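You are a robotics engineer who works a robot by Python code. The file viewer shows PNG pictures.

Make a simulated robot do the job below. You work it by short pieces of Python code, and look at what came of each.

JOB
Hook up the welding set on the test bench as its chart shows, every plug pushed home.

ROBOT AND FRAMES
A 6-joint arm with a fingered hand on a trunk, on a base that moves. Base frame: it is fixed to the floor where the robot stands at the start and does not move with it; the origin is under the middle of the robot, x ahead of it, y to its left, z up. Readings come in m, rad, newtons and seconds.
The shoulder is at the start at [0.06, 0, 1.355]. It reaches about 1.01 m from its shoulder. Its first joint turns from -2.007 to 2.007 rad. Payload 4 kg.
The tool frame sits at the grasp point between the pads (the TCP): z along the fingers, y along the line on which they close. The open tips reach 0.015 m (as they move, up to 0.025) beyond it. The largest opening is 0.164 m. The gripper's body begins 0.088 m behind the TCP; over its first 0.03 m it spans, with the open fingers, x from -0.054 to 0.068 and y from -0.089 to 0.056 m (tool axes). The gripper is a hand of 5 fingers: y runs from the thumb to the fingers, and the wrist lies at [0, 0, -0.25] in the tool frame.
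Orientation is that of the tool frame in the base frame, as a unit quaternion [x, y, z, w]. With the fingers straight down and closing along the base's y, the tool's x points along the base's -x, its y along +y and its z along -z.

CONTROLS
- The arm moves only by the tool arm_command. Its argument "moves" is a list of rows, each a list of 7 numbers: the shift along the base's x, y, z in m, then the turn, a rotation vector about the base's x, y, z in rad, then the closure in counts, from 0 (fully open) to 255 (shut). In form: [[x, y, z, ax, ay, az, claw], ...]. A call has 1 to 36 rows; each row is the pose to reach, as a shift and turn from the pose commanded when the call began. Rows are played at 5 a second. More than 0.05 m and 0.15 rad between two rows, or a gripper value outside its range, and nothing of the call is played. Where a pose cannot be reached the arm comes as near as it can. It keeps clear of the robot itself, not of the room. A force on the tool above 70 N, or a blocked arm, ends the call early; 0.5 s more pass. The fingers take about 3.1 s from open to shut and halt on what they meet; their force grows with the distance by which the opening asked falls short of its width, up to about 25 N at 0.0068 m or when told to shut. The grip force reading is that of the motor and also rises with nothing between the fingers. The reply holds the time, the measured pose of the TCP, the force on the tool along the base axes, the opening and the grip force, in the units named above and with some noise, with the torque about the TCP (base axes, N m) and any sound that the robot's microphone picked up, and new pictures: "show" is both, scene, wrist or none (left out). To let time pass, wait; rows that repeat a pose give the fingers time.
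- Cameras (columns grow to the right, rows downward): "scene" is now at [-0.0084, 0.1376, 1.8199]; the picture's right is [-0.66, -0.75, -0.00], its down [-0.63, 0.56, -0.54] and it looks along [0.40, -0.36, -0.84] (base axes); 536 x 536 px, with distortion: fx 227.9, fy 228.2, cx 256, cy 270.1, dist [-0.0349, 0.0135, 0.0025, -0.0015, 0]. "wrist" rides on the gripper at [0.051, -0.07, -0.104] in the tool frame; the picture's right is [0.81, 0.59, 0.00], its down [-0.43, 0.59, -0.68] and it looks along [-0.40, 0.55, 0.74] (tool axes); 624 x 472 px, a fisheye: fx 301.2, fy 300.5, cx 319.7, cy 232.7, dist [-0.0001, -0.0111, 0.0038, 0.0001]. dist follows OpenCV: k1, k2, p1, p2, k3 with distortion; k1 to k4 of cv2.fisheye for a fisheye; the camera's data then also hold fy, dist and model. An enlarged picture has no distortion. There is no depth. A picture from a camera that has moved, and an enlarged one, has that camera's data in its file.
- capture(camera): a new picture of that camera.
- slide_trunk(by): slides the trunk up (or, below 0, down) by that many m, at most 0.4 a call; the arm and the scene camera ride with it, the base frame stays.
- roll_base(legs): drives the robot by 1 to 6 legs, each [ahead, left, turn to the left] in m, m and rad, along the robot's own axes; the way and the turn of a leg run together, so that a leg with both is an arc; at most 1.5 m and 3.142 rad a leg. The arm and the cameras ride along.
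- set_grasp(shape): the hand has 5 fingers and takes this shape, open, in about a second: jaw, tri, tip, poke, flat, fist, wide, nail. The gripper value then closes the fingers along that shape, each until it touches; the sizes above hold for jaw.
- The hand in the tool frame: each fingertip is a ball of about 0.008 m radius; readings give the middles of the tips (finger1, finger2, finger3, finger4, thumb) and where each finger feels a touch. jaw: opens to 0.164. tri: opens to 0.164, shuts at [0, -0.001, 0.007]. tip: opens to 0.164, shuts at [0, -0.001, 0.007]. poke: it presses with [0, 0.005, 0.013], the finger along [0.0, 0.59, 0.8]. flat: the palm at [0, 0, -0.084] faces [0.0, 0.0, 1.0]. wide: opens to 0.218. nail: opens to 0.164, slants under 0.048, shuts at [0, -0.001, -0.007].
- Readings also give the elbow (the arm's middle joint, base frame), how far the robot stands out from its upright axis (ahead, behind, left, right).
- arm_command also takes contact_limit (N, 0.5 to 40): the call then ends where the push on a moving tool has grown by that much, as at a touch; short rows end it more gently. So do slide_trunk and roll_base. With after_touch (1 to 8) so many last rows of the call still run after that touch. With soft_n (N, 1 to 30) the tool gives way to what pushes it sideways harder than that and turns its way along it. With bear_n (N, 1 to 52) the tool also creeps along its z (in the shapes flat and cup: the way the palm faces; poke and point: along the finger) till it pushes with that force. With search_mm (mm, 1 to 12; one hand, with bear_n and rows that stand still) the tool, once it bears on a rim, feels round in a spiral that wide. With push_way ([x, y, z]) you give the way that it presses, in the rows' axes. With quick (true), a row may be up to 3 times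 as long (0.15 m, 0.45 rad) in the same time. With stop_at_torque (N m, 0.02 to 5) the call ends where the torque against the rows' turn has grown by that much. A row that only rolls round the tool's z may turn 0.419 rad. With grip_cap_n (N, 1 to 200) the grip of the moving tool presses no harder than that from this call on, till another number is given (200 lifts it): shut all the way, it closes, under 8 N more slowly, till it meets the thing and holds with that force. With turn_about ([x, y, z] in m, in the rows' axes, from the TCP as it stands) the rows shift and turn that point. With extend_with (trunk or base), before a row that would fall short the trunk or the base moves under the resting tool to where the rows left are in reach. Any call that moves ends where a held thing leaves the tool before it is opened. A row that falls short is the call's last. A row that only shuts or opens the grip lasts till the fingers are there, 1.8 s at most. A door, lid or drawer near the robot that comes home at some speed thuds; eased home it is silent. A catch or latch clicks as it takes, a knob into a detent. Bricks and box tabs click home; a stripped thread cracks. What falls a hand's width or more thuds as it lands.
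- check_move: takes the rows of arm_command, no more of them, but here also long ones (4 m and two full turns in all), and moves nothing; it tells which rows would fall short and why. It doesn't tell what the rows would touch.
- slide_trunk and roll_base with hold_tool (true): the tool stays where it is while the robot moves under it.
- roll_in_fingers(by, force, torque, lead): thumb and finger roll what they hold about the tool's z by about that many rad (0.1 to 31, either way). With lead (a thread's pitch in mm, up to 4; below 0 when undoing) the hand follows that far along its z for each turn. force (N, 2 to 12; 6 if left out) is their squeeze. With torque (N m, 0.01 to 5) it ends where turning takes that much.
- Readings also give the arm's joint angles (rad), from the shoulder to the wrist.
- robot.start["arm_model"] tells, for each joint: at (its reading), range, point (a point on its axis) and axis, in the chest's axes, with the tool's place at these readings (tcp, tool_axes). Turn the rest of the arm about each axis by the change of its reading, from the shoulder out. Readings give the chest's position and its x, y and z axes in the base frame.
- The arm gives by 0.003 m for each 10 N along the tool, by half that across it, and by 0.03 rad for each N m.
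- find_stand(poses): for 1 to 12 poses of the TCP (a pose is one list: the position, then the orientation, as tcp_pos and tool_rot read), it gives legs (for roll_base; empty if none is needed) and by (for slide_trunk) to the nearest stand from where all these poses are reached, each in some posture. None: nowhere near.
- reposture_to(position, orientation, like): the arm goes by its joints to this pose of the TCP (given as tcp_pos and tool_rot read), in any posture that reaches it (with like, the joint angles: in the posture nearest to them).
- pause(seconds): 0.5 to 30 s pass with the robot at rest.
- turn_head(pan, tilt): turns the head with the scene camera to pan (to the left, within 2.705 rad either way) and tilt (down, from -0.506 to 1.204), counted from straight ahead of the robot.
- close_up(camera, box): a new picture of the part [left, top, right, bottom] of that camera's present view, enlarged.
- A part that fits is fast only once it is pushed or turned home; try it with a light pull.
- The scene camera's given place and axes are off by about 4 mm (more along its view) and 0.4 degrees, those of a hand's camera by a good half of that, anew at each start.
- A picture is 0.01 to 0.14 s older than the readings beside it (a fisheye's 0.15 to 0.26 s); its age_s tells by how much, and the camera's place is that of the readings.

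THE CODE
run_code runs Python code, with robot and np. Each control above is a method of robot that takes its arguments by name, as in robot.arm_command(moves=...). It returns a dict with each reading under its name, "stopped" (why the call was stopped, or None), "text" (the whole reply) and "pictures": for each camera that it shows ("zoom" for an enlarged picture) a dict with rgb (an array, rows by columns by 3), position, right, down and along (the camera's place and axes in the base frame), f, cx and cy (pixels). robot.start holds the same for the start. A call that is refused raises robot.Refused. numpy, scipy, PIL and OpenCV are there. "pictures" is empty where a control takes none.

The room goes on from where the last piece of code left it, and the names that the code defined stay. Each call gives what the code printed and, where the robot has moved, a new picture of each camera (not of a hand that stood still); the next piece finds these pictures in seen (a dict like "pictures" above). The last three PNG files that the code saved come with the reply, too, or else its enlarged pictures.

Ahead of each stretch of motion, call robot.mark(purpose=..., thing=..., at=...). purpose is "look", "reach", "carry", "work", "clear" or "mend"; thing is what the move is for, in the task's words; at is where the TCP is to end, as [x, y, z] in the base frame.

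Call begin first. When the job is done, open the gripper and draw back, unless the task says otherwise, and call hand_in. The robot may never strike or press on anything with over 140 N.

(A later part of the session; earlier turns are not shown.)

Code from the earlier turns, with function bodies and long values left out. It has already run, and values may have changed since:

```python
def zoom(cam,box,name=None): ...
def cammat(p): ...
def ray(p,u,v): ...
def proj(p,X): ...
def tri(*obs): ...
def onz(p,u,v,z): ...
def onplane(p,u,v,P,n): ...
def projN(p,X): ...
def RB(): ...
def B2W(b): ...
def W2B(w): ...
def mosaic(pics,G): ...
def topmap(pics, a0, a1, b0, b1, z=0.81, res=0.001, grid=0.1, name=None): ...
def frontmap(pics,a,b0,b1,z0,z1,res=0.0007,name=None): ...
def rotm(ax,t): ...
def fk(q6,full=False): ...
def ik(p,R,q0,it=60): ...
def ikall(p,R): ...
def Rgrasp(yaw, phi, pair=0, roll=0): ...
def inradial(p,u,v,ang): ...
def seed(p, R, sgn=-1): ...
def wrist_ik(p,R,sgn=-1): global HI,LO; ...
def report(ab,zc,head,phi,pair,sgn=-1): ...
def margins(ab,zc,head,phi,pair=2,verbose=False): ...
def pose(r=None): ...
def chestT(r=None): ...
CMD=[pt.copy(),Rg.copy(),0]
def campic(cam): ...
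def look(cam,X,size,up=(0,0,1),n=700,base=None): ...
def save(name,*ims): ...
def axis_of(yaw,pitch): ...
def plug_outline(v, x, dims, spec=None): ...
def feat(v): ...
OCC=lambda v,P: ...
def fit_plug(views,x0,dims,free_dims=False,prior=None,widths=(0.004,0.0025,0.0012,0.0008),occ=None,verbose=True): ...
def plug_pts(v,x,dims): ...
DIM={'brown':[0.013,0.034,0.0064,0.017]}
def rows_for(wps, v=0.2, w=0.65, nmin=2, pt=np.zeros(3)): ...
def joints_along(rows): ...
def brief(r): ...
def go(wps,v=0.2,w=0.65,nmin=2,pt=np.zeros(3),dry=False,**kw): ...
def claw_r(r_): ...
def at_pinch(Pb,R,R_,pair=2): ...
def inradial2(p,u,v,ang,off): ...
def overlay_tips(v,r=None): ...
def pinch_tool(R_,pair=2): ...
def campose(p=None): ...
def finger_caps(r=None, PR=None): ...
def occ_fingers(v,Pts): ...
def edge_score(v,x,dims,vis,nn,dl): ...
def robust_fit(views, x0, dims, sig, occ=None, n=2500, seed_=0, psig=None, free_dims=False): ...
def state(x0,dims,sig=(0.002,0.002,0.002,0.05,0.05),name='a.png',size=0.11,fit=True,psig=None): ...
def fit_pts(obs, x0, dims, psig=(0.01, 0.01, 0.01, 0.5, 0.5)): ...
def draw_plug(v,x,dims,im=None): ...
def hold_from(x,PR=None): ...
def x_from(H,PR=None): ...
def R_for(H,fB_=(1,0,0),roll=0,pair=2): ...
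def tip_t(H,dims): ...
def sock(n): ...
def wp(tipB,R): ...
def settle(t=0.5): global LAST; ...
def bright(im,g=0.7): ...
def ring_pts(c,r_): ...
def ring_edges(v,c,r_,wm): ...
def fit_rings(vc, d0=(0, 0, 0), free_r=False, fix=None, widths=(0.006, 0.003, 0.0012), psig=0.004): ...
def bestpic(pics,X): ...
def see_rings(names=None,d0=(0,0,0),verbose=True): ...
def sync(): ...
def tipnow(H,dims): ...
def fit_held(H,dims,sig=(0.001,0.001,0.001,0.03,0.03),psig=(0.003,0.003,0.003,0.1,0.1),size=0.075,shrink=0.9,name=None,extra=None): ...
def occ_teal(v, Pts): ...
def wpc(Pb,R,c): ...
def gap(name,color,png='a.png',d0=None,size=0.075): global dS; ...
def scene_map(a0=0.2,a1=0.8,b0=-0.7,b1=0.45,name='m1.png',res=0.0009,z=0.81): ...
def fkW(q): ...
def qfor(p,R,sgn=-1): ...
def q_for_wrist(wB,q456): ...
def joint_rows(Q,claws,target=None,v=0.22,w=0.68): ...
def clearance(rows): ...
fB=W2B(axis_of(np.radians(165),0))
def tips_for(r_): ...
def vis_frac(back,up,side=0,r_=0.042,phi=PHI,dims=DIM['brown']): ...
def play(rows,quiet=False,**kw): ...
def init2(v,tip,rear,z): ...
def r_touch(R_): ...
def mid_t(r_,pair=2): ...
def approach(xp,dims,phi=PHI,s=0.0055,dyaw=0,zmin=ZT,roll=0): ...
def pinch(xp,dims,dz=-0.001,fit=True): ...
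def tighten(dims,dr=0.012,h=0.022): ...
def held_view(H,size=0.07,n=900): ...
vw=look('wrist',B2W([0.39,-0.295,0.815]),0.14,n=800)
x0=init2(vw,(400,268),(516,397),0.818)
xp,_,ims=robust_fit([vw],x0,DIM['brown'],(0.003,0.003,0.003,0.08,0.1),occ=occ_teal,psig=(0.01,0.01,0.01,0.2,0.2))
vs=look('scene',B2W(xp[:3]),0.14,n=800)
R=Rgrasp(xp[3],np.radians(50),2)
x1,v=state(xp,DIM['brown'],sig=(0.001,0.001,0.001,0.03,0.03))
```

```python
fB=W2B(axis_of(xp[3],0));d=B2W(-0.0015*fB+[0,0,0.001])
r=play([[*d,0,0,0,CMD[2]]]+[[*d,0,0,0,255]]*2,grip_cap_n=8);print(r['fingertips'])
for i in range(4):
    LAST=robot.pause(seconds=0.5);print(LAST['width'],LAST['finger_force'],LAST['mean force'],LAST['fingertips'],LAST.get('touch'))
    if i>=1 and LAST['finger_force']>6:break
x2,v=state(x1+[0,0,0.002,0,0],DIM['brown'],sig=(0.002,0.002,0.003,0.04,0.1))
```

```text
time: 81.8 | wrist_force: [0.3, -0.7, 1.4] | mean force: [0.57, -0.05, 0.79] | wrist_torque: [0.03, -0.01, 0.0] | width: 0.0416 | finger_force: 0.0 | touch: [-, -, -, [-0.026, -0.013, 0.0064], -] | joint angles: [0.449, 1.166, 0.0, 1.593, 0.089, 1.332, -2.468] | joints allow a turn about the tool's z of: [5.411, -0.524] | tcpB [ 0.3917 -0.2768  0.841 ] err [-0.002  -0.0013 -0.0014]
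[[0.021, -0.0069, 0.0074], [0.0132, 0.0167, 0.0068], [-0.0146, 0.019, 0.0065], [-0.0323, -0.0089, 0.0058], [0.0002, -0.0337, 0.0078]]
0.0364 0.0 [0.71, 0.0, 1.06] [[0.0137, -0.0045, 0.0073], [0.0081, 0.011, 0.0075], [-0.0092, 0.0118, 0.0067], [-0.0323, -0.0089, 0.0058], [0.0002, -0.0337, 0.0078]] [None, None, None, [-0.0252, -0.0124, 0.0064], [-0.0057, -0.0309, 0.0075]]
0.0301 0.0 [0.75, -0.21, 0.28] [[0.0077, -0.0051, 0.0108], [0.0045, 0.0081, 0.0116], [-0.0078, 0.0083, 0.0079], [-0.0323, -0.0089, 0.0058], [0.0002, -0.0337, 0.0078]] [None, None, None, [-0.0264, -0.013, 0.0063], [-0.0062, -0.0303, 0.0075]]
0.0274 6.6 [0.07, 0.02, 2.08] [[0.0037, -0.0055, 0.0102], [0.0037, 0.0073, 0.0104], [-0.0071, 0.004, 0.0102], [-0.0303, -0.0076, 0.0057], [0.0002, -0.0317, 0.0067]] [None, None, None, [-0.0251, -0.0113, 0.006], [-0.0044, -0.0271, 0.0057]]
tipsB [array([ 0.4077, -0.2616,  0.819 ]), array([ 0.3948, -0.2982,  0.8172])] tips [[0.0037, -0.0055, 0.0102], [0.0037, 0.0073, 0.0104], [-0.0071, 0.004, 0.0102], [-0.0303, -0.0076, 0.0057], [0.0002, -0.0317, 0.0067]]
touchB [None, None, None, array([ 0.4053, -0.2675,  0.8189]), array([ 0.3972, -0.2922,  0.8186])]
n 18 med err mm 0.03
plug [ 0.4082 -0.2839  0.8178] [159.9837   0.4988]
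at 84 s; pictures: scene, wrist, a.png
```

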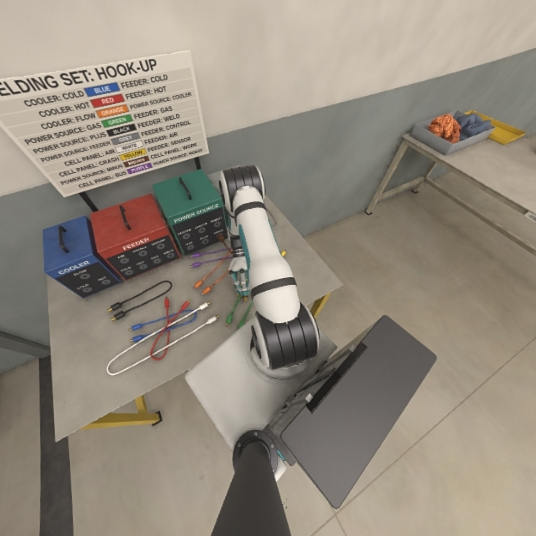

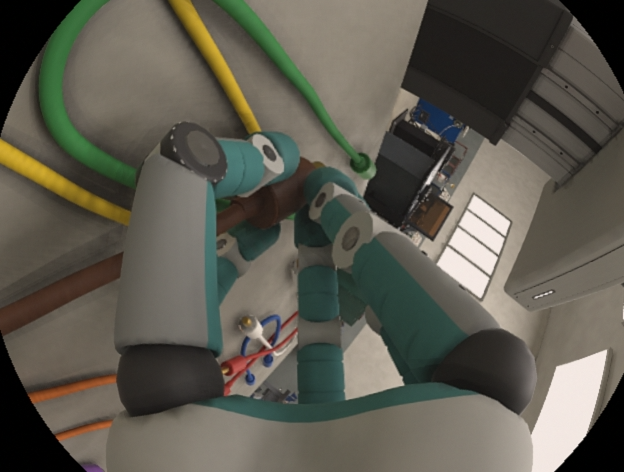

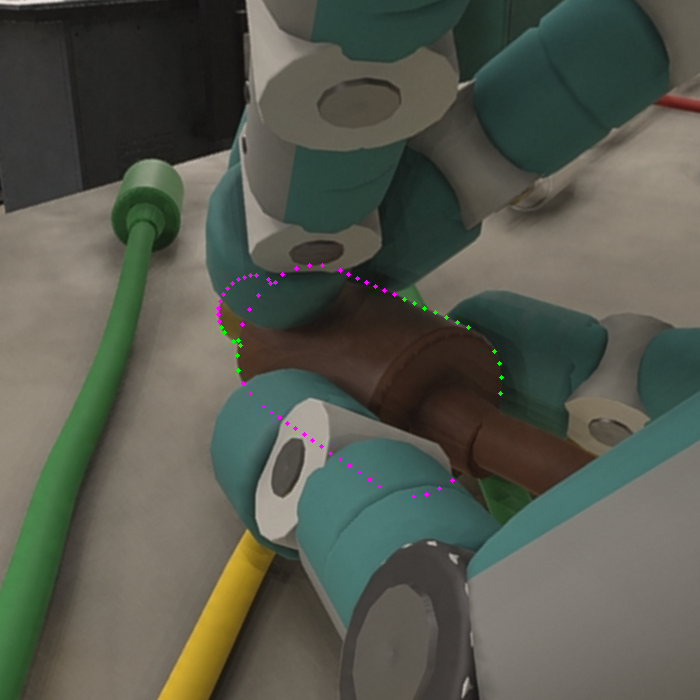

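```python
H=hold_from(x2)
robot.mark(purpose='carry',thing='brown plug to CELL PANEL: WORK',at=(CMD[0]+[0,0,0.022]).tolist())
r=go([(CMD[0]+[0,0,0.022],CMD[1],255)],v=0.05,quiet=True);settle();print(LAST['fingertips'])
v,x0=held_view(H);save('a.png',draw_plug(v,x0,DIM['brown'],bright(v['rgb'],0.55)))
```

```text
STOPPED stopped in row 4: the held thing left the tool; the commanded pose is now the measured one
time: 85.6 | wrist_force: [-0.1, -0.1, 0.0] | mean force: [0.18, 0.32, 0.01] | wrist_torque: [-0.02, 0.01, -0.04] | width: 0.007 | finger_force: 0.1 | joint angles: [0.449, 1.126, 0.0, 1.623, 0.089, 1.344, -2.466] | tcpB [ 0.3909 -0.2782  0.8569] err [-0.0001  0.      0.0002]
campose-CMD [0.0006 0.0029 0.0008] [-0.0005  0.0019  0.0014]
[[0.0048, -0.0051, 0.0096], [0.0058, 0.0083, 0.0124], [-0.006, 0.0039, 0.0092], [-0.0169, -0.005, 0.0073], [0.0002, -0.0177, 0.0065]]
at 86 s; pictures: scene, wrist, a.png
```

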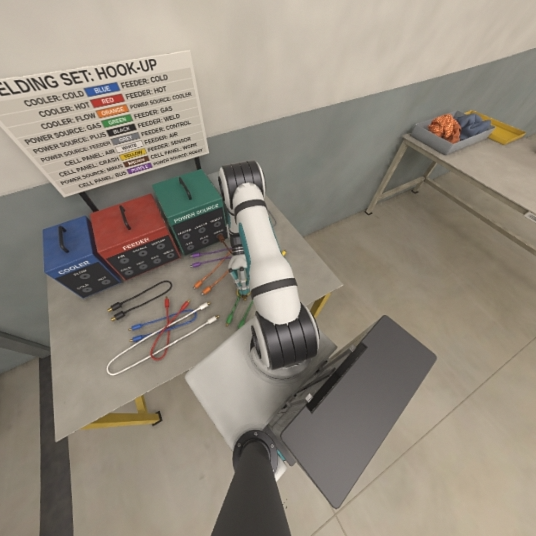

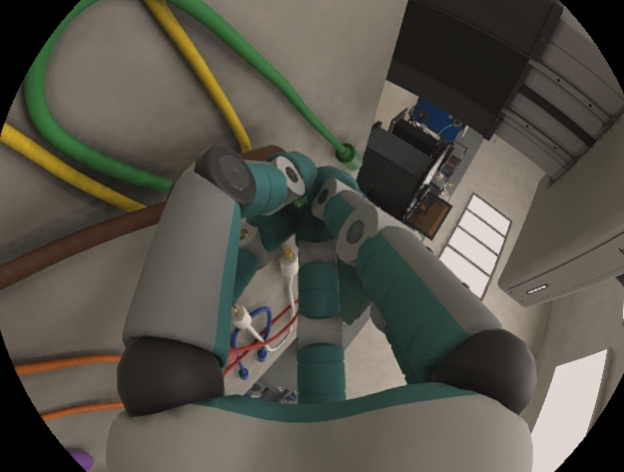

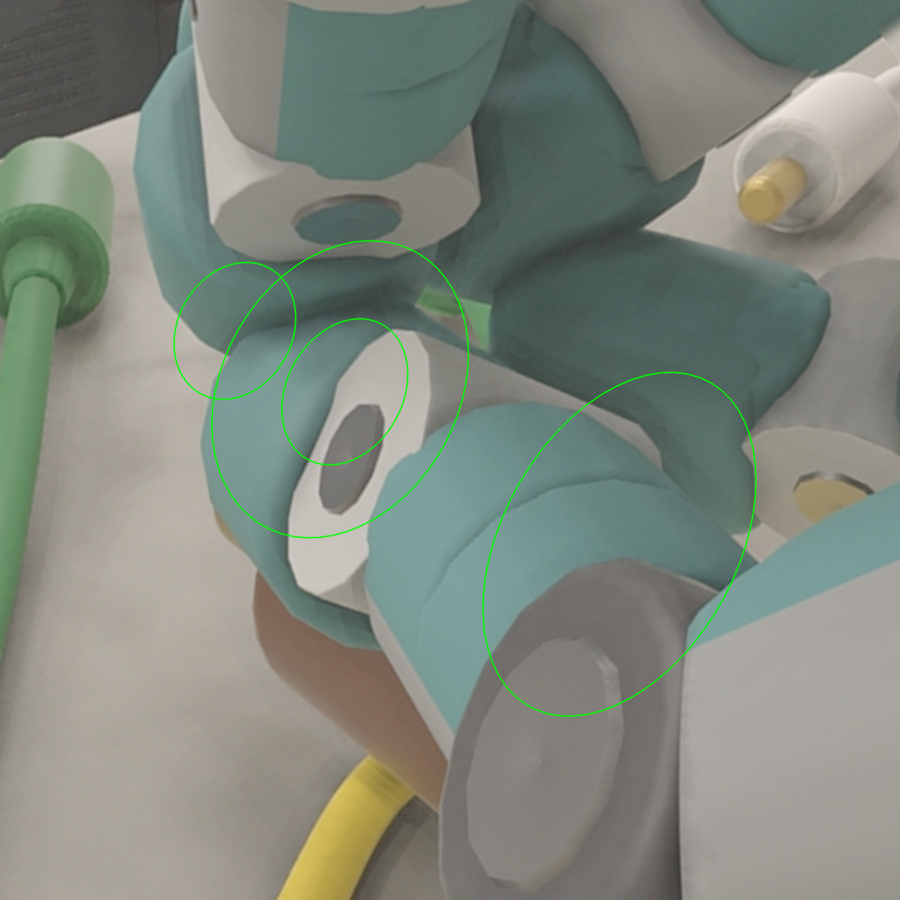

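```python
robot.mark(purpose='mend',thing='brown lead, second plug',at=(CMD[0]+B2W(-0.04*fB+[0,0,0.015])).tolist())
sync();Rh=Rgrasp(xp[3],np.radians(51),2)
r=go([(CMD[0]+B2W(-0.015*fB+[0,0,0.012]),CMD[1],claw_r(0.025)),(CMD[0]+B2W(-0.045*fB+[0,0,0.016]),Rh,claw_r(0.042))],v=0.08,quiet=True);settle()
vw=look('wrist',B2W([0.395,-0.28,0.815]),0.14,n=800);vw['tool']=campose();vw['caps']=finger_caps()
xp,_,ims=robust_fit([vw],x1,DIM['brown'],(0.004,0.004,0.002,0.1,0.06),occ=occ_teal,psig=(0.01,0.01,0.01,0.2,0.2),n=4000);print(xp[:3],np.degrees(xp[3:]))
save('a.png',bright(ims[0],0.8))
```

```text
time: 88.4 | wrist_force: [-0.1, 0.0, 0.6] | mean force: [0.18, -0.01, -0.08] | wrist_torque: [0.03, -0.03, 0.0] | width: 0.0695 | finger_force: 0.2 | joint angles: [0.454, 1.107, 0.0, 1.531, 0.077, 1.391, -2.456] | tcpB [ 0.4353 -0.2915  0.8735] err [ 0.001  -0.0013  0.    ]
campose-CMD [0.0008 0.0001 0.0006] [-0.0027  0.0017  0.0007]
n 58 med err mm 0.04
[ 0.4097 -0.2818  0.8171] [159.3662   2.2306]
at 88 s; pictures: scene, wrist, a.png
```

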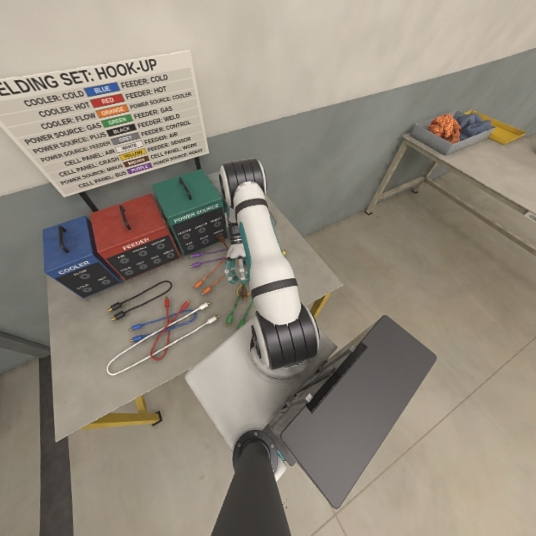

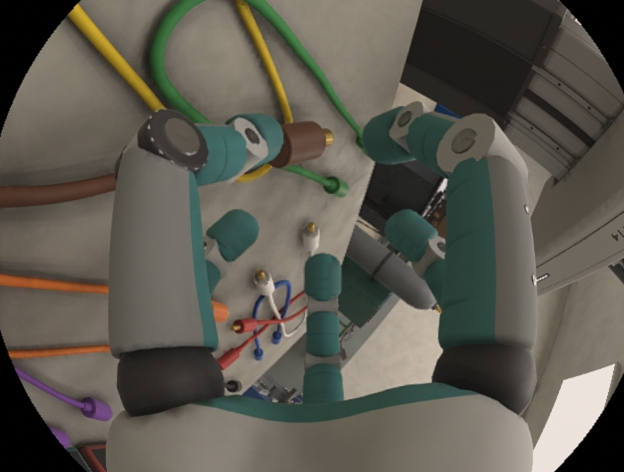

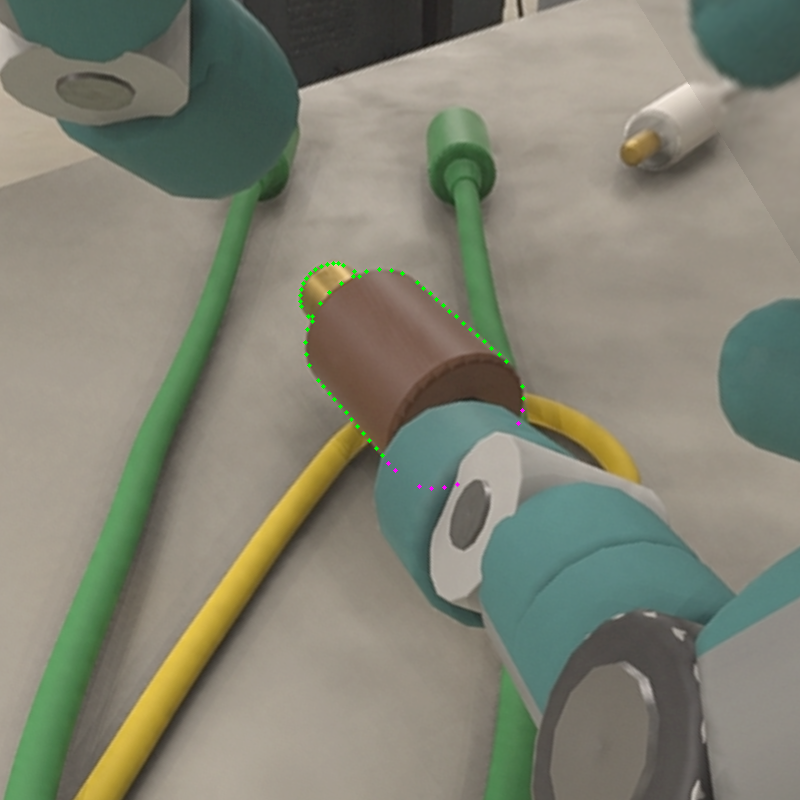

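```python
def watch(n=3,t=0.5):
    global LAST
    for i in range(n):
        LAST=robot.pause(seconds=t);T=np.array(LAST['fingertips'])
        print('w',LAST['width'],'ff',LAST['finger_force'],'F',LAST['mean force'],'r',(1000*np.hypot(T[:,0],T[:,1])).round(1),'z',(1000*T[:,2]).round(1),'ang4 %.0f'%np.degrees(np.arctan2(T[3,1],T[3,0])%(2*np.pi)),'touch',[int(t is not None) for t in LAST.get('touch') or []])
robot.mark(purpose='mend',thing='brown lead, second plug',at=B2W(xp[:3]).tolist())
M=approach(xp-[0,0,0.001,0,0],DIM['brown'],phi=np.radians(53),s=0.005)
c=claw_r(0.0265)
r=play([[0,0,0.0005,0,0,0,c]]*2,grip_cap_n=18);print(r['fingertips'])
watch(3)
x2,v=state(xp+[0,0,0.006,0,0],DIM['brown'],sig=(0.002,0.002,0.003,0.04,0.1))
```

```text
time: 91.8 | wrist_force: [0.3, 0.0, 4.0] | mean force: [0.62, -0.19, 3.7] | wrist_torque: [0.03, -0.1, -0.02] | width: 0.0585 | finger_force: 0.0 | joint angles: [0.454, 1.152, 0.0, 1.611, 0.103, 1.3, -2.464] | tcpB [ 0.3945 -0.2747  0.8399] err [-0.0008  0.0001 -0.0014]
campose-CMD [-0.0003  0.0003 -0.0004] [ 0.0039 -0.0023 -0.0029]
tips rel. wanted (f,l,z) [array([-0.0002, -0.0226,  0.0013]), array([-0.0013,  0.0205, -0.0003])] z [np.float64(0.8147), np.float64(0.8132)] touch []
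time: 93.3 | wrist_force: [0.2, -0.2, 0.3] | wrist_torque: [0.03, 0.07, -0.02] | width: 0.0373 | finger_force: 6.2 | touch: [-, -, -, [-0.0159, -0.0005, 0.0013], [-0.0025, -0.0215, 0.0051]] | joint angles: [0.454, 1.152, 0.0, 1.611, 0.101, 1.302, -2.463] | joints allow a turn about the tool's z of: [5.411, -0.524] | tcpB [ 0.3931 -0.2761  0.8404] err [-0.0024 -0.001  -0.0014]
[[0.0125, -0.0053, 0.0006], [0.0055, 0.0059, -0.0026], [-0.0065, 0.0101, 0.0], [-0.0192, 0.0039, 0.0011], [0.0002, -0.0255, 0.0054]]
w 0.0401 ff 8.0 F [0.09, -0.01, -0.14] r [23.1 21.8 21.9 26.6 29.1] z [4.4 3.4 3.9 6.2 7.6] ang4 186 touch [0, 0, 0, 1, 1]
w 0.0373 ff 3.8 F [0.09, -0.17, -0.23] r [17.1 15.8 15.1 23.5 27.4] z [2.  1.2 2.  4.  6.6] ang4 179 touch [0, 0, 0, 1, 1]
w 0.0377 ff 1.5 F [-0.01, -0.2, 0.0] r [22.9 22.3 22.2 27.2 28.5] z [4.8 5.1 4.9 6.1 7.6] ang4 185 touch [0, 0, 0, 1, 1]
tipsB [array([ 0.4075, -0.2576,  0.823 ]), array([ 0.3959, -0.2931,  0.8181])] tips [[0.0219, -0.0068, 0.0048], [0.013, 0.0181, 0.0051], [-0.0129, 0.0181, 0.0049], [-0.0271, -0.0026, 0.0061], [0.0002, -0.0285, 0.0076]]
touchB [None, None, None, array([ 0.4057, -0.2626,  0.823 ]), array([ 0.3979, -0.2871,  0.8206])]
n 28 med err mm 0.05
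plug [ 0.408  -0.2804  0.825 ] [160.7253  -3.2292]
at 95 s; pictures: scene, wrist, a.png
```

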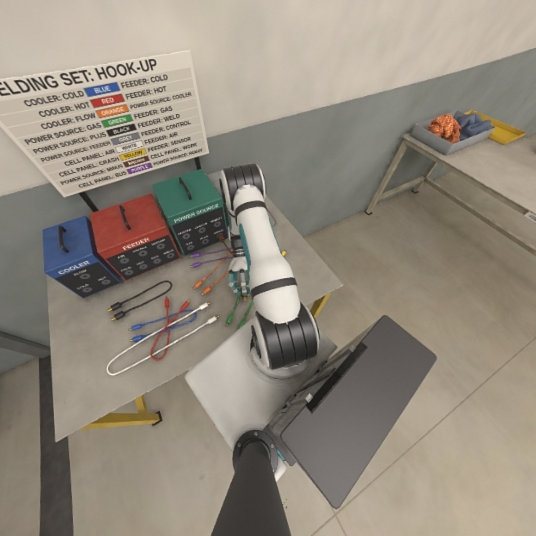

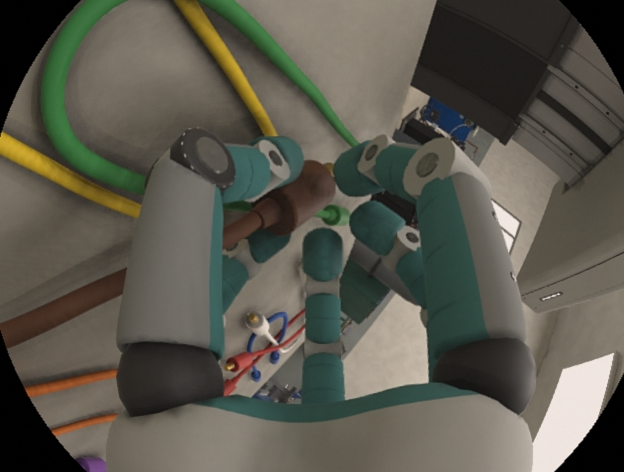

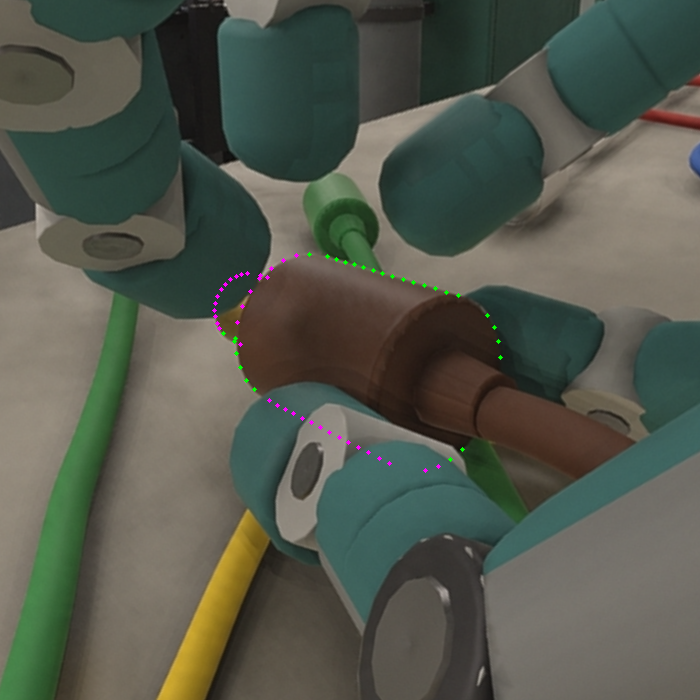

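```python
c=claw_r(0.021)
r=play([[0,0,0.004,0,0,0,c],[0,0,0.008,0,0,0,c]],grip_cap_n=6,quiet=True)
watch(4)
x2,v=state(x2+[0,0,0.010,0,0],DIM['brown'],sig=(0.002,0.002,0.003,0.04,0.1))
```

```text
w 0.0378 ff 6.1 F [-0.1, 0.07, -0.49] r [19.3 17.9 17.1 25.  26. ] z [2.7 2.2 2.3 5.  5.2] ang4 178 touch [0, 0, 0, 1, 1]
w 0.0381 ff 6.2 F [0.32, 0.16, -0.32] r [19.3 17.9 17.1 24.8 26. ] z [2.7 2.2 2.3 4.5 5.2] ang4 177 touch [0, 0, 0, 1, 1]
w 0.0371 ff 5.7 F [0.34, 0.04, -0.09] r [19.3 17.9 17.1 24.6 26.4] z [2.7 2.2 2.3 5.  6.8] ang4 180 touch [0, 0, 0, 1, 1]
w 0.0371 ff 6.4 F [0.37, 0.24, -0.61] r [19.3 17.9 17.1 24.6 26.4] z [2.7 2.2 2.3 5.  6.8] ang4 180 touch [0, 0, 0, 1, 1]
tipsB [array([ 0.406 , -0.2581,  0.8336]), array([ 0.3959, -0.2921,  0.8271])] tips [[0.0182, -0.0064, 0.0027], [0.0112, 0.014, 0.0022], [-0.0097, 0.0141, 0.0023], [-0.0246, -0.0001, 0.005], [0.0, -0.0264, 0.0068]]
touchB [None, None, None, array([ 0.4044, -0.2627,  0.8337]), array([ 0.3979, -0.2874,  0.8292])]
n 19 med err mm 0.12
plug [ 0.4055 -0.2782  0.8356] [161.0058  -6.1409]
at 98 s; pictures: scene, wrist, a.png
```

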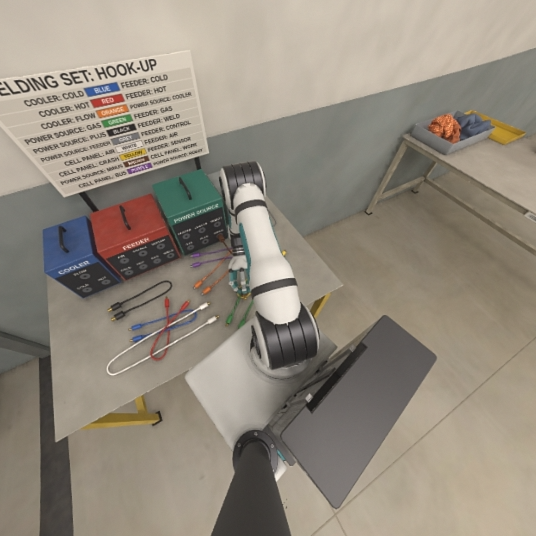

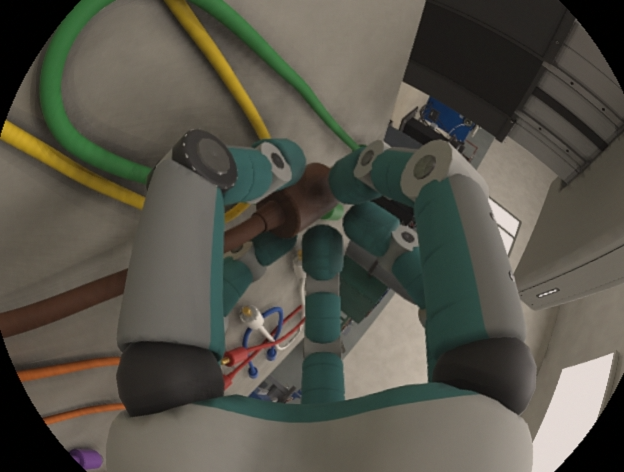

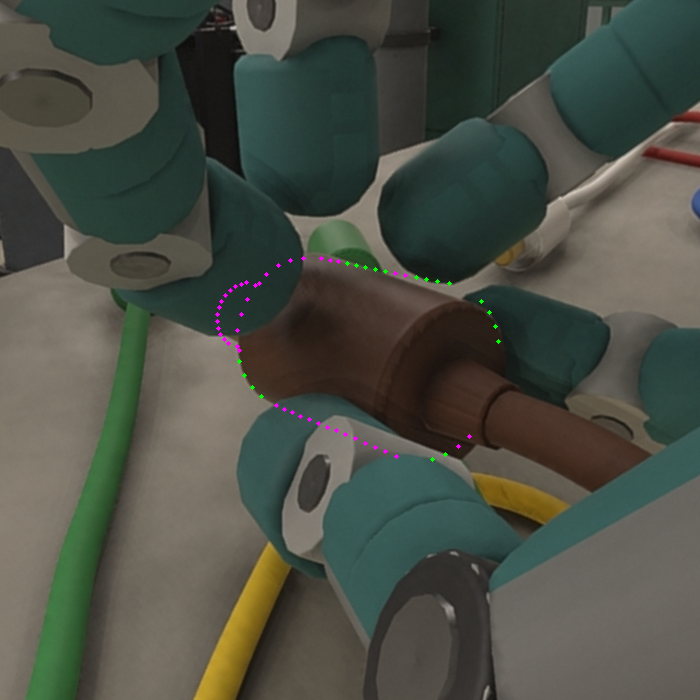

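```python
H=hold_from(x2);print(H)
def carry_wps(H,dims,path):
    # path: list of (rear-face point in bench frame, yaw deg, pitch deg)
    out=[]
    for Pb,y,p in path:
        R=R_for(H,W2B(axis_of(np.radians(y),np.radians(p))));out.append((B2W(Pb)-R@H[0],R,CMD[2]))
    return out
def pre(name,dims,d=0.022):return sock(name)+dS0+[-(dims[1]+dims[3]+d),0,0]
dS0=np.array([-0.002,0.0035,0.0015])
sync()
path=[([0.415,-0.285,0.87],145,-10),([0.48,-0.36,0.895],88,-10),([0.56,-0.42,0.885],30,-5),(pre('c_work',DIM['brown']),0,0)]
wps=carry_wps(H,DIM['brown'],path);rows=go(wps,v=0.15,w=0.6,pt=H[0],dry=True);print(clearance(rows).min(0))
```

```text
(array([-0.0106, -0.0132, -0.0015]), array([0.3252, 0.3958, 0.8588]))
rows 25 maxerr 5.535939555621684e-06 margins [0.9638 1.2238 0.5276 0.2068 0.1117 0.5451] min|q6| 0.8894129862316382 end [ 0.6921  1.0222  1.9933  2.6555  0.923  -2.4392]
[0.0125 0.0255]
at 98 s; pictures: none, as the robot has not moved
```

```python
robot.mark(purpose='carry',thing='brown plug to CELL PANEL: WORK',at=wps[-1][0].tolist())
r=go(wps,v=0.15,w=0.6,pt=H[0],quiet=True);watch(1)
dS,_,_=see_rings(d0=dS0)
v,x0=held_view(H,size=0.09);save('a.png',draw_plug(v,x0,DIM['brown'],bright(v['rgb'],0.55)))
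```

```text
w 0.0318 ff 6.1 F [-0.22, 1.16, -0.4] r [15.9 14.7 16.7 21.3 24.2] z [3.2 2.6 4.5 3.8 6.3] ang4 176 touch [1, 0, 1, 1, 1]
rings shift [-0.0033  0.0034  0.0011] {'ps_robot': (72, 0.07), 'c_work': (33, 0.45), 'c_bus': (39, 0.05)}
at 104 s; pictures: scene, wrist, a.png
```

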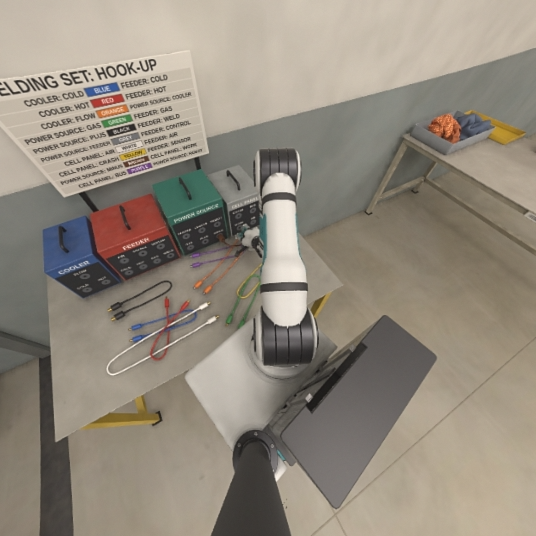

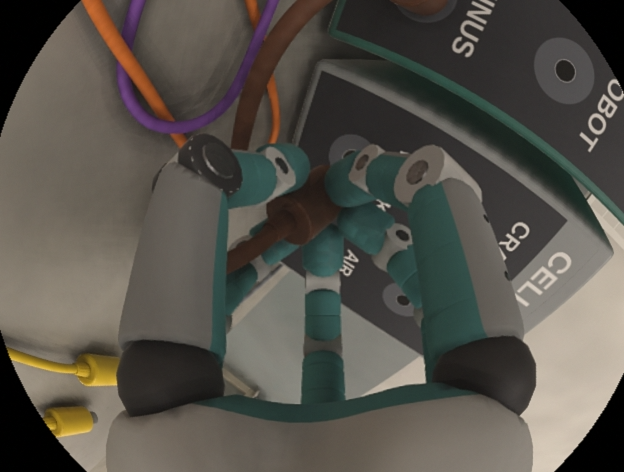

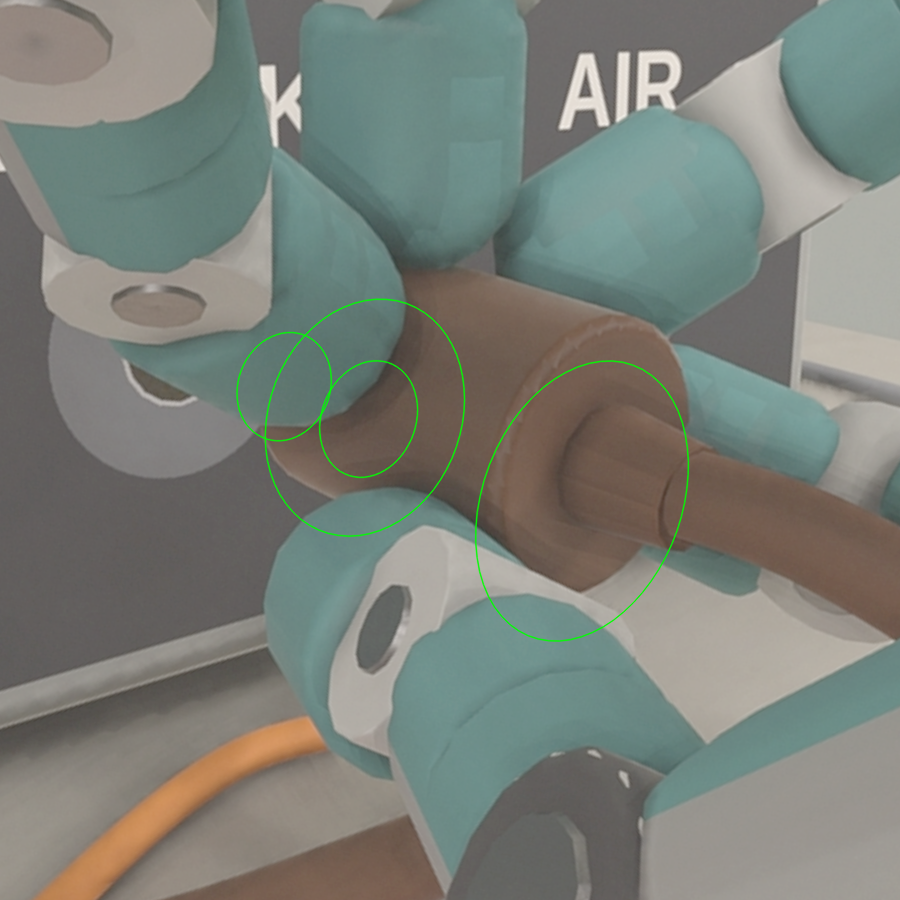

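```python
def shift_init(v,x0,rear_px,front_px=None):
    # move the model so that its rear-face centre (and body front centre) project to the given pixels, same distances
    C=B2W(x0[:3]);o,d=ray(v,*rear_px);C2=o+d*np.linalg.norm(C-o)
    if front_px is None:return np.r_[W2B(C2),x0[3:]]
    F=C+0.034*axis_of(*x0[3:]);o,d=ray(v,*front_px);F2=o+d*np.linalg.norm(F-o);f=W2B(F2-C2);f/=np.linalg.norm(f)
    return np.r_[W2B(C2),np.arctan2(f[1],f[0]),np.arcsin(f[2])]
def report_fit(x,dims,H=None):
    H=H or hold_from(x);T=np.array(LAST['fingertips'])-H[0];s=T@H[1]
    print('plug',x[:3],np.degrees(x[3:]),'tips s',(1000*s).round(1),'radial',(1000*np.linalg.norm(T-s[:,None]*H[1],axis=1)).round(1),'phi_eff %.0f'%(90-np.degrees(np.arccos(H[1][2]))))
    return H
xi=shift_init(v,x0,(592,455),(360,375))
xa,_,ims=robust_fit([v],xi,DIM['brown'],(0.001,0.001,0.001,0.03,0.03),occ=occ_teal,psig=(0.004,0.004,0.004,0.15,0.15),n=1500);report_fit(xa,DIM['brown'])
obs=[(v,('c',0.001,0.013),[(590,319),(550,345),(515,395),(496,455),(494,510)]),(v,('c',0.0003,0.0127),[(655,327),(678,360),(688,400),(635,552),(610,577),(585,590)]),
(v,('c',0.0337,0.0127),[(266,432),(278,458)]),(v,('s',0.013),[(470,270),(540,291),(600,309),(310,483),(338,497)])]
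xm=fit_pts(obs,xa,DIM['brown']);H=report_fit(xm,DIM['brown'])
save('a.png',bright(ims[0],0.55),draw_plug(v,xm,DIM['brown'],bright(v['rgb'],0.55)))
```

```text
n 21 med err mm 0.04
plug [ 0.6371 -0.4171  0.8603] [6.2361 3.5715] tips s [19.5 22.5 16.3  6.3  8.2] radial [17.4 19.4 20.1 18.3 18. ] phi_eff 55
rms 0.5908151136391326 sd [0.0005 0.0005 0.0002 0.008  0.0087]
plug [ 0.6381 -0.4181  0.86  ] [5.2957 3.1182] tips s [18.3 21.4 15.6  5.7  7.2] radial [18.8 19.9 19.2 17.1 18.8] phi_eff 55
at 104 s; pictures: a.png
```

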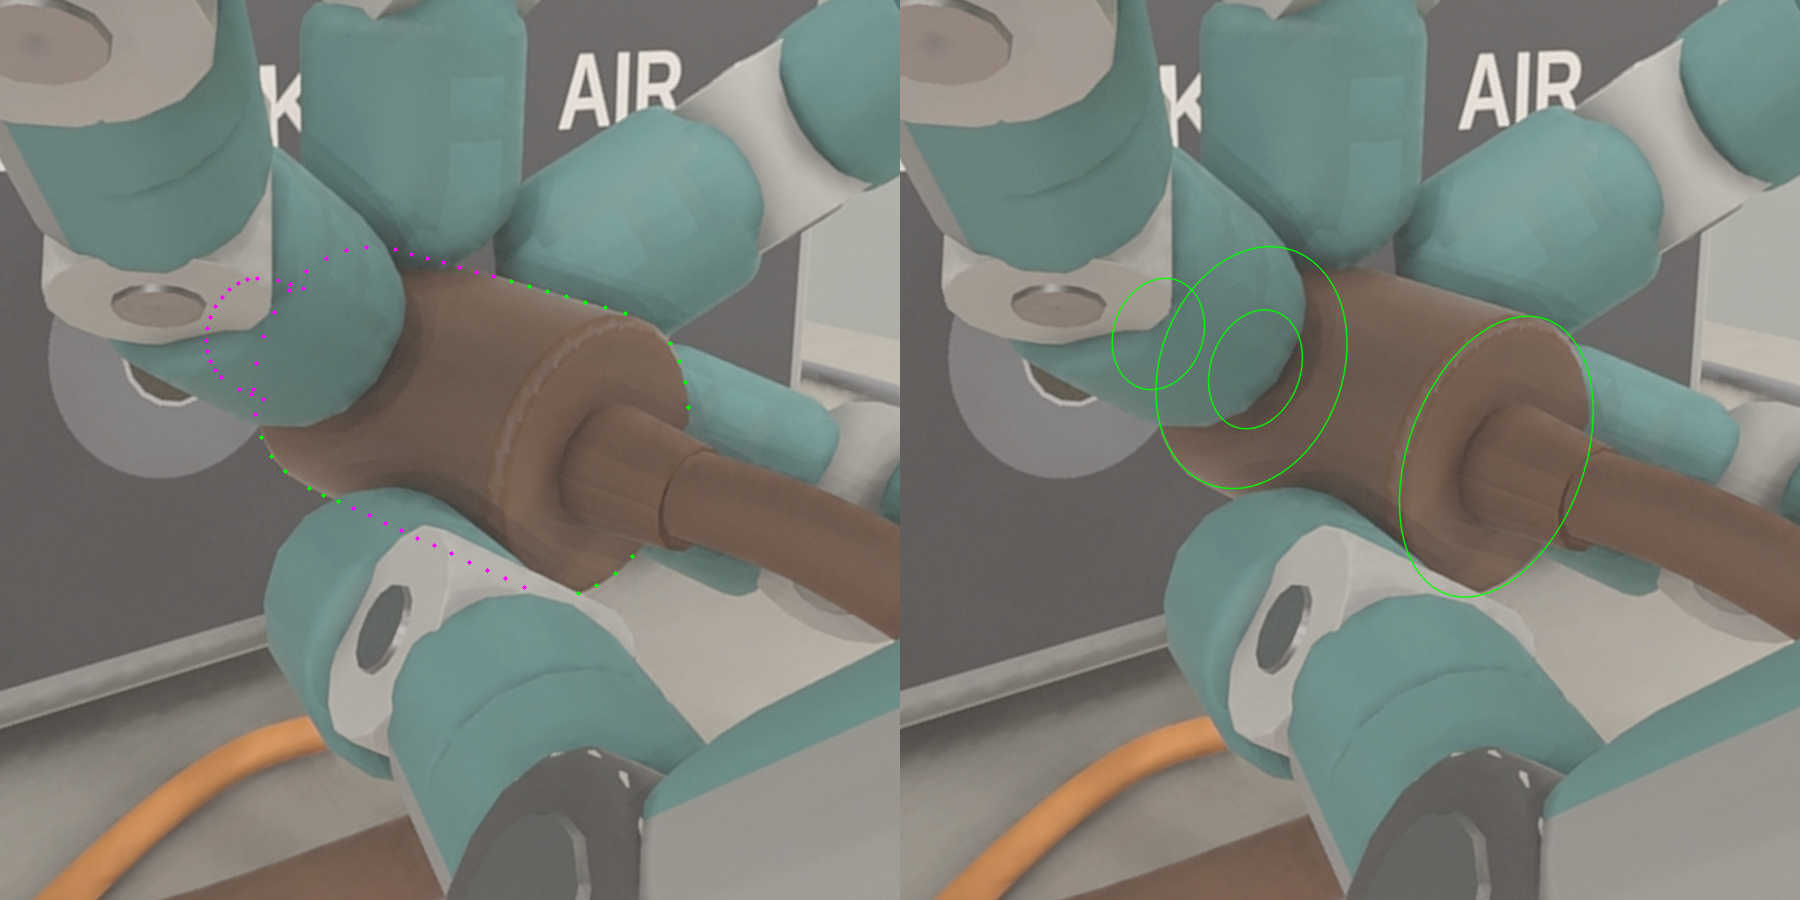

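```python
def insert(name,color,H,d_,depth=None,lim=5,gap0=0.004):
    dims=DIM[color];S=sock(name)+d_;Ri=R_for(H);tt=tip_t(H,dims);sync()
    w=lambda t:(B2W(t)-Ri@tt,Ri,CMD[2])
    depth=dims[3]-0.003 if depth is None else depth
    robot.mark(purpose='work',thing='%s plug into its socket (%s)'%(color,NAME[name]),at=w(S+[dims[3],0,0])[0].tolist())
    go([w(S+[-gap0-0.005,0,0]),w(S+[-gap0,0,0])],v=0.05,w=0.3,pt=tt,quiet=True)
    e=tipnow(H,dims)-S-[-gap0,0,0];print('offset before entry',e)
    e=np.clip(e,-0.003,0.003)*[1,0.8,0.8]
    r=go([w(S+[-0.001,0,0]-e),w(S+[depth,0,0]-e)],v=0.02,pt=tt,contact_limit=lim,quiet=True)
    print('stopped' if r['stopped'] else 'ran out','tip-S',tipnow(H,dims)-S,'F',W2B(r['wrist_force']))
    if r['stopped']:sync()
    return S
NAME={'cool_cold':'COOLER: COLD','cool_hot':'COOLER: HOT','cool_flow':'COOLER: FLOW','f_cold':'FEEDER: COLD','f_hot':'FEEDER: HOT','f_gas':'FEEDER: GAS','f_weld':'FEEDER: WELD','f_air':'FEEDER: AIR','f_control':'FEEDER: CONTROL','f_sensor':'FEEDER: SENSOR','ps_gas':'POWER SOURCE: GAS','ps_plus':'POWER SOURCE: PLUS','ps_minus':'POWER SOURCE: MINUS','ps_feeder':'POWER SOURCE: FEEDER','ps_cooler':'POWER SOURCE: COOLER','ps_robot':'POWER SOURCE: ROBOT','c_work':'CELL PANEL: WORK','c_air':'CELL PANEL: AIR','c_crash':'CELL PANEL: CRASH','c_bus':'CELL PANEL: BUS'}
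H=hold_from(0.5*(xa+xm));print(sock('c_work')+dS,tipnow(H,DIM['brown']))
S=insert('c_work','brown',H,dS);watch(1)
def check_in(name,color,H,png='a.png'):
    global dS
    d_,_,_=see_rings(d0=dS);Sx=sock(name)+d_;dm=DIM[color];v,x0=held_view(H,size=0.085,n=800)
    x,_,ims=robust_fit([v],x0,dm,(0.002,0.001,0.001,0.03,0.03),occ=occ_teal,psig=(0.006,0.003,0.003,0.1,0.1),n=1500)
    f=W2B(axis_of(*x[3:]));print('front-S',x[:3]+dm[1]*f-Sx,'tip-S',x[:3]+(dm[1]+dm[3])*f-Sx,'angles',np.degrees(x[3:]))
    save(png,draw_plug(v,x,dm,bright(ims[0],0.55)));return x,Sx
xc,Sx=check_in('c_work','brown',H)
```

```text
[ 0.7137 -0.4163  0.8561] [ 0.6882 -0.4125  0.8631]
offset before entry [0.0009 0.     0.0007]
STOPPED stopped in row 6: the force on the tool changed by as much as was asked; the commanded pose now lies on the row's line, as far along as the tool got
stopped tip-S [ 0.0085 -0.0006 -0.0004] F [-1.569  1.09  -0.5  ]
w 0.0315 ff 6.1 F [-0.75, 1.57, 0.21] r [16.1 14.7 16.1 19.6 24.2] z [2.5 2.6 4.  3.5 6.3] ang4 187 touch [1, 0, 1, 1, 1]
rings shift [-0.0027  0.0034  0.0015] {'c_work': (20, 0.04), 'c_bus': (55, 0.04)}
n 12 med err mm 0.04
front-S [-0.0122 -0.0028 -0.0022] tip-S [ 0.0048 -0.003  -0.0023] angles [-0.613  -0.1345]
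at 107 s; pictures: scene, wrist, a.png
```

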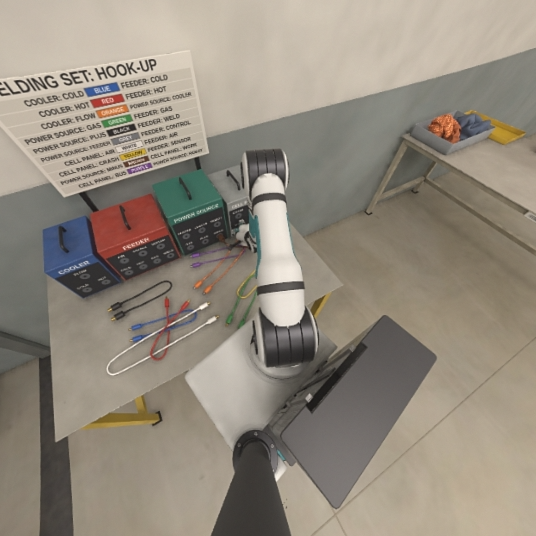

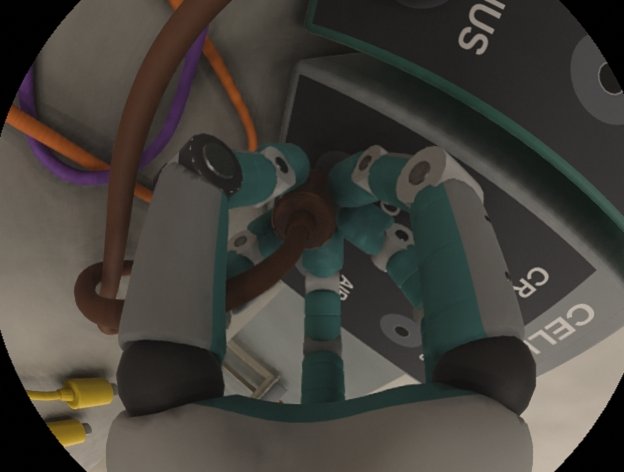

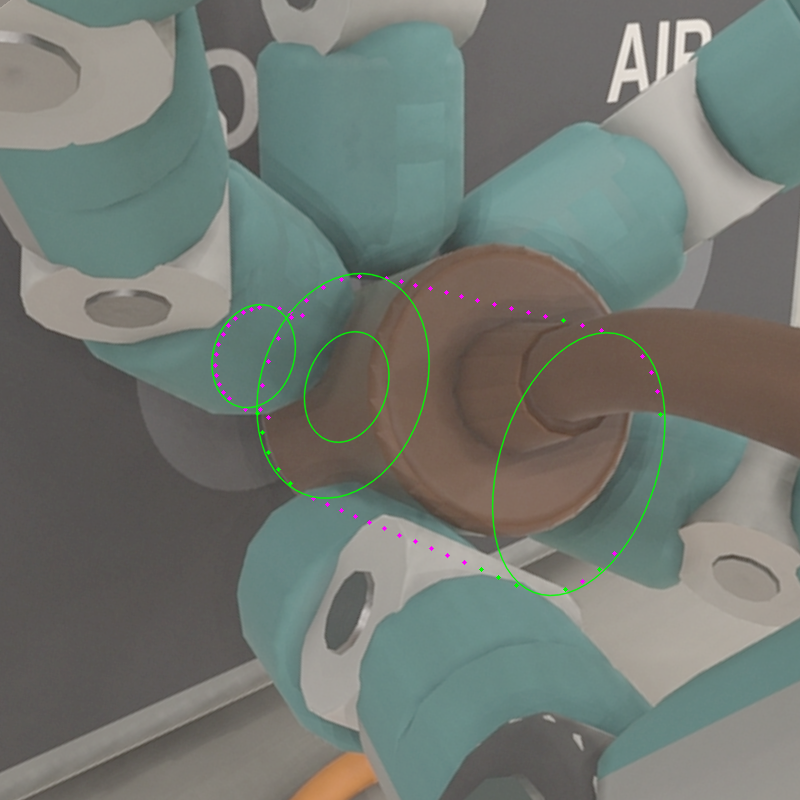

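```python
v,x0=held_view(H,size=0.085,n=800)
obs=[(v,('c',0.001,0.013),[(440,258),(390,310),(371,385),(385,455),(420,505)]),(v,('c',0.0003,0.0127),[(500,245),(560,262),(600,298),(625,440),(600,490),(555,525),(505,538)]),
(v,('c',0.0337,0.0127),[(262,420),(270,460),(292,487)]),(v,('s',0.013),[(385,277),(420,264)])]
xm=fit_pts(obs,shift_init(v,x0,(503,388),(365,395)),DIM['brown']);H2=report_fit(xm,DIM['brown']);print('tip-S',xm[:3]+0.051*W2B(axis_of(*xm[3:]))-Sx)
vs=look('scene',B2W(Sx+[-0.08,0,0]),0.35,n=800)
save('a.png',draw_plug(v,xm,DIM['brown'],bright(v['rgb'],0.55)),vs)
```

```text
rms 0.5465578057137668 sd [0.0004 0.0004 0.0002 0.0083 0.011 ]
plug [ 0.6678 -0.4075  0.8647] [-19.9642 -19.8484] tips s [17.2 22.3 24.3 19.4 14.8] radial [15.9 19.6 20.3 19.9 17.9] phi_eff 72
tip-S [-0.0014 -0.0076 -0.0092]
at 107 s; pictures: a.png
```

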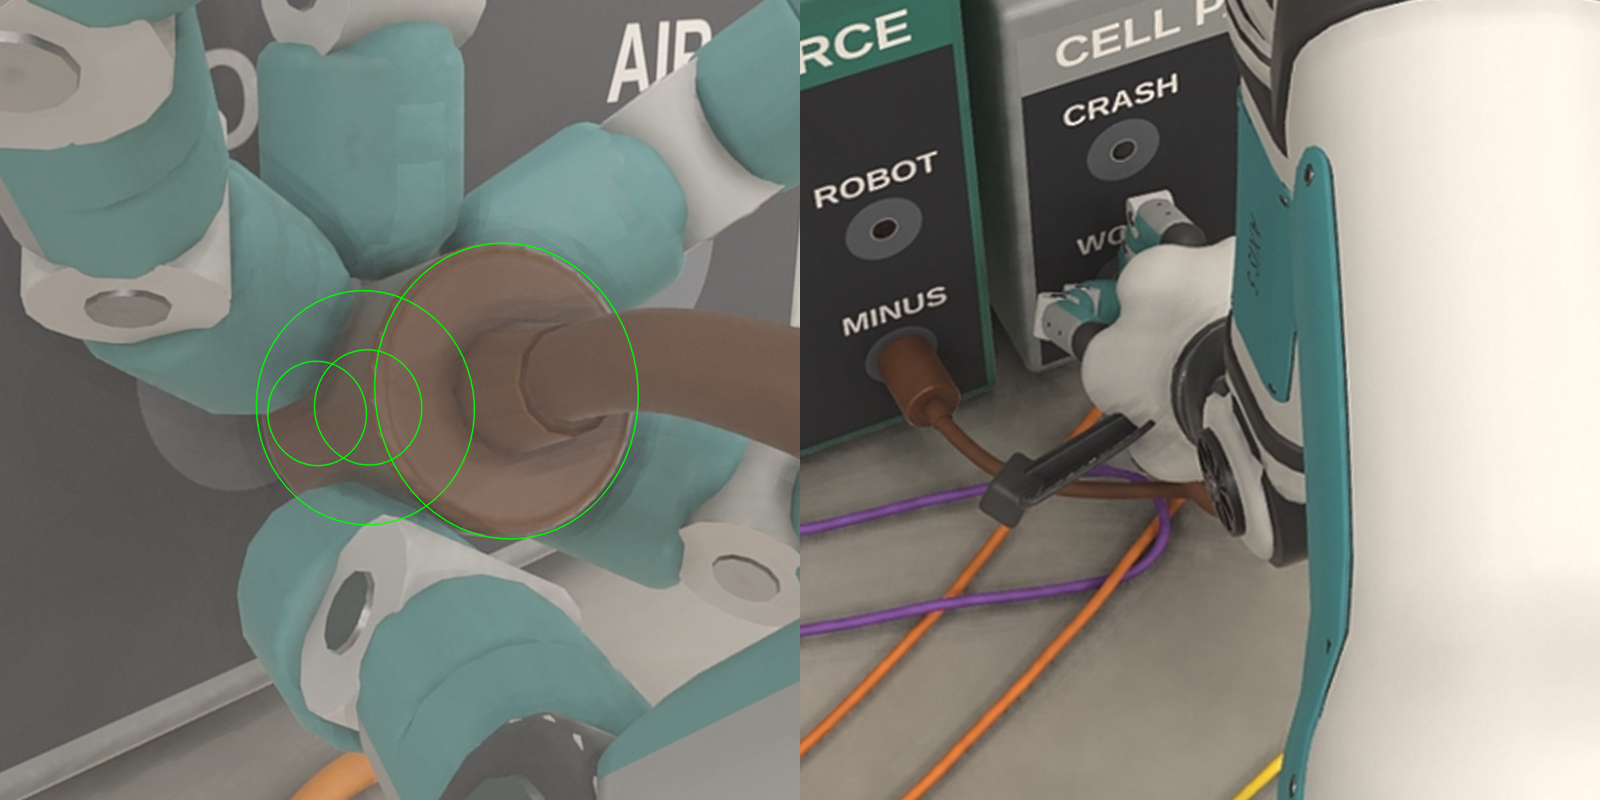

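```python
H=H2;dm=DIM['brown'];sync();Ri=R_for(H);tt=tip_t(H,dm);S=sock('c_work')+dS
robot.mark(purpose='mend',thing='brown plug to CELL PANEL: WORK',at=(B2W(S+[-0.014,0,0])-Ri@tt).tolist())
wps=[(CMD[0]+B2W([-0.012,0,0.002]),CMD[1],CMD[2]),(B2W(S+[-0.014,0,0.002])-Ri@tt,Ri,CMD[2])]
rows=go(wps,v=0.05,w=0.4,pt=tt,dry=True);print(clearance(rows).min(0))
```

```text
rows 9 maxerr 2.2565681228853657e-06 margins [1.1458 1.3257 0.6086 0.0247 0.1816 0.4799] min|q6| 0.792540028307185 end [ 0.809   1.2291  1.803   2.345   1.2321 -2.5221]
[ 0.0035 -0.003 ]
at 107 s; pictures: none, as the robot has not moved
```

```python
wps=[(a,b,claw_r(0.016)) for a,b,c in wps]
r=go(wps,v=0.05,w=0.4,pt=tt,quiet=True,grip_cap_n=20);watch(2)
dS,_,_=see_rings(d0=dS)
v,x0=held_view(H,size=0.085,n=900);save('a.png',draw_plug(v,x0,DIM['brown'],bright(v['rgb'],0.55)))
```

```text
w 0.0287 ff 20.2 F [0.36, 2.68, 2.38] r [13.9 11.8 15.5 18.6 21.6] z [1.8 1.3 2.9 4.9 6.3] ang4 183 touch [1, 1, 1, 1, 1]
w 0.0287 ff 19.9 F [0.49, 2.3, 2.44] r [13.9 11.8 15.5 18.6 21.6] z [1.8 1.3 2.9 4.9 6.3] ang4 183 touch [1, 1, 1, 1, 1]
rings shift [-0.0028  0.0023  0.0007] {'ps_robot': (72, 0.09), 'c_bus': (72, 0.15)}
at 110 s; pictures: scene, wrist, a.png
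```

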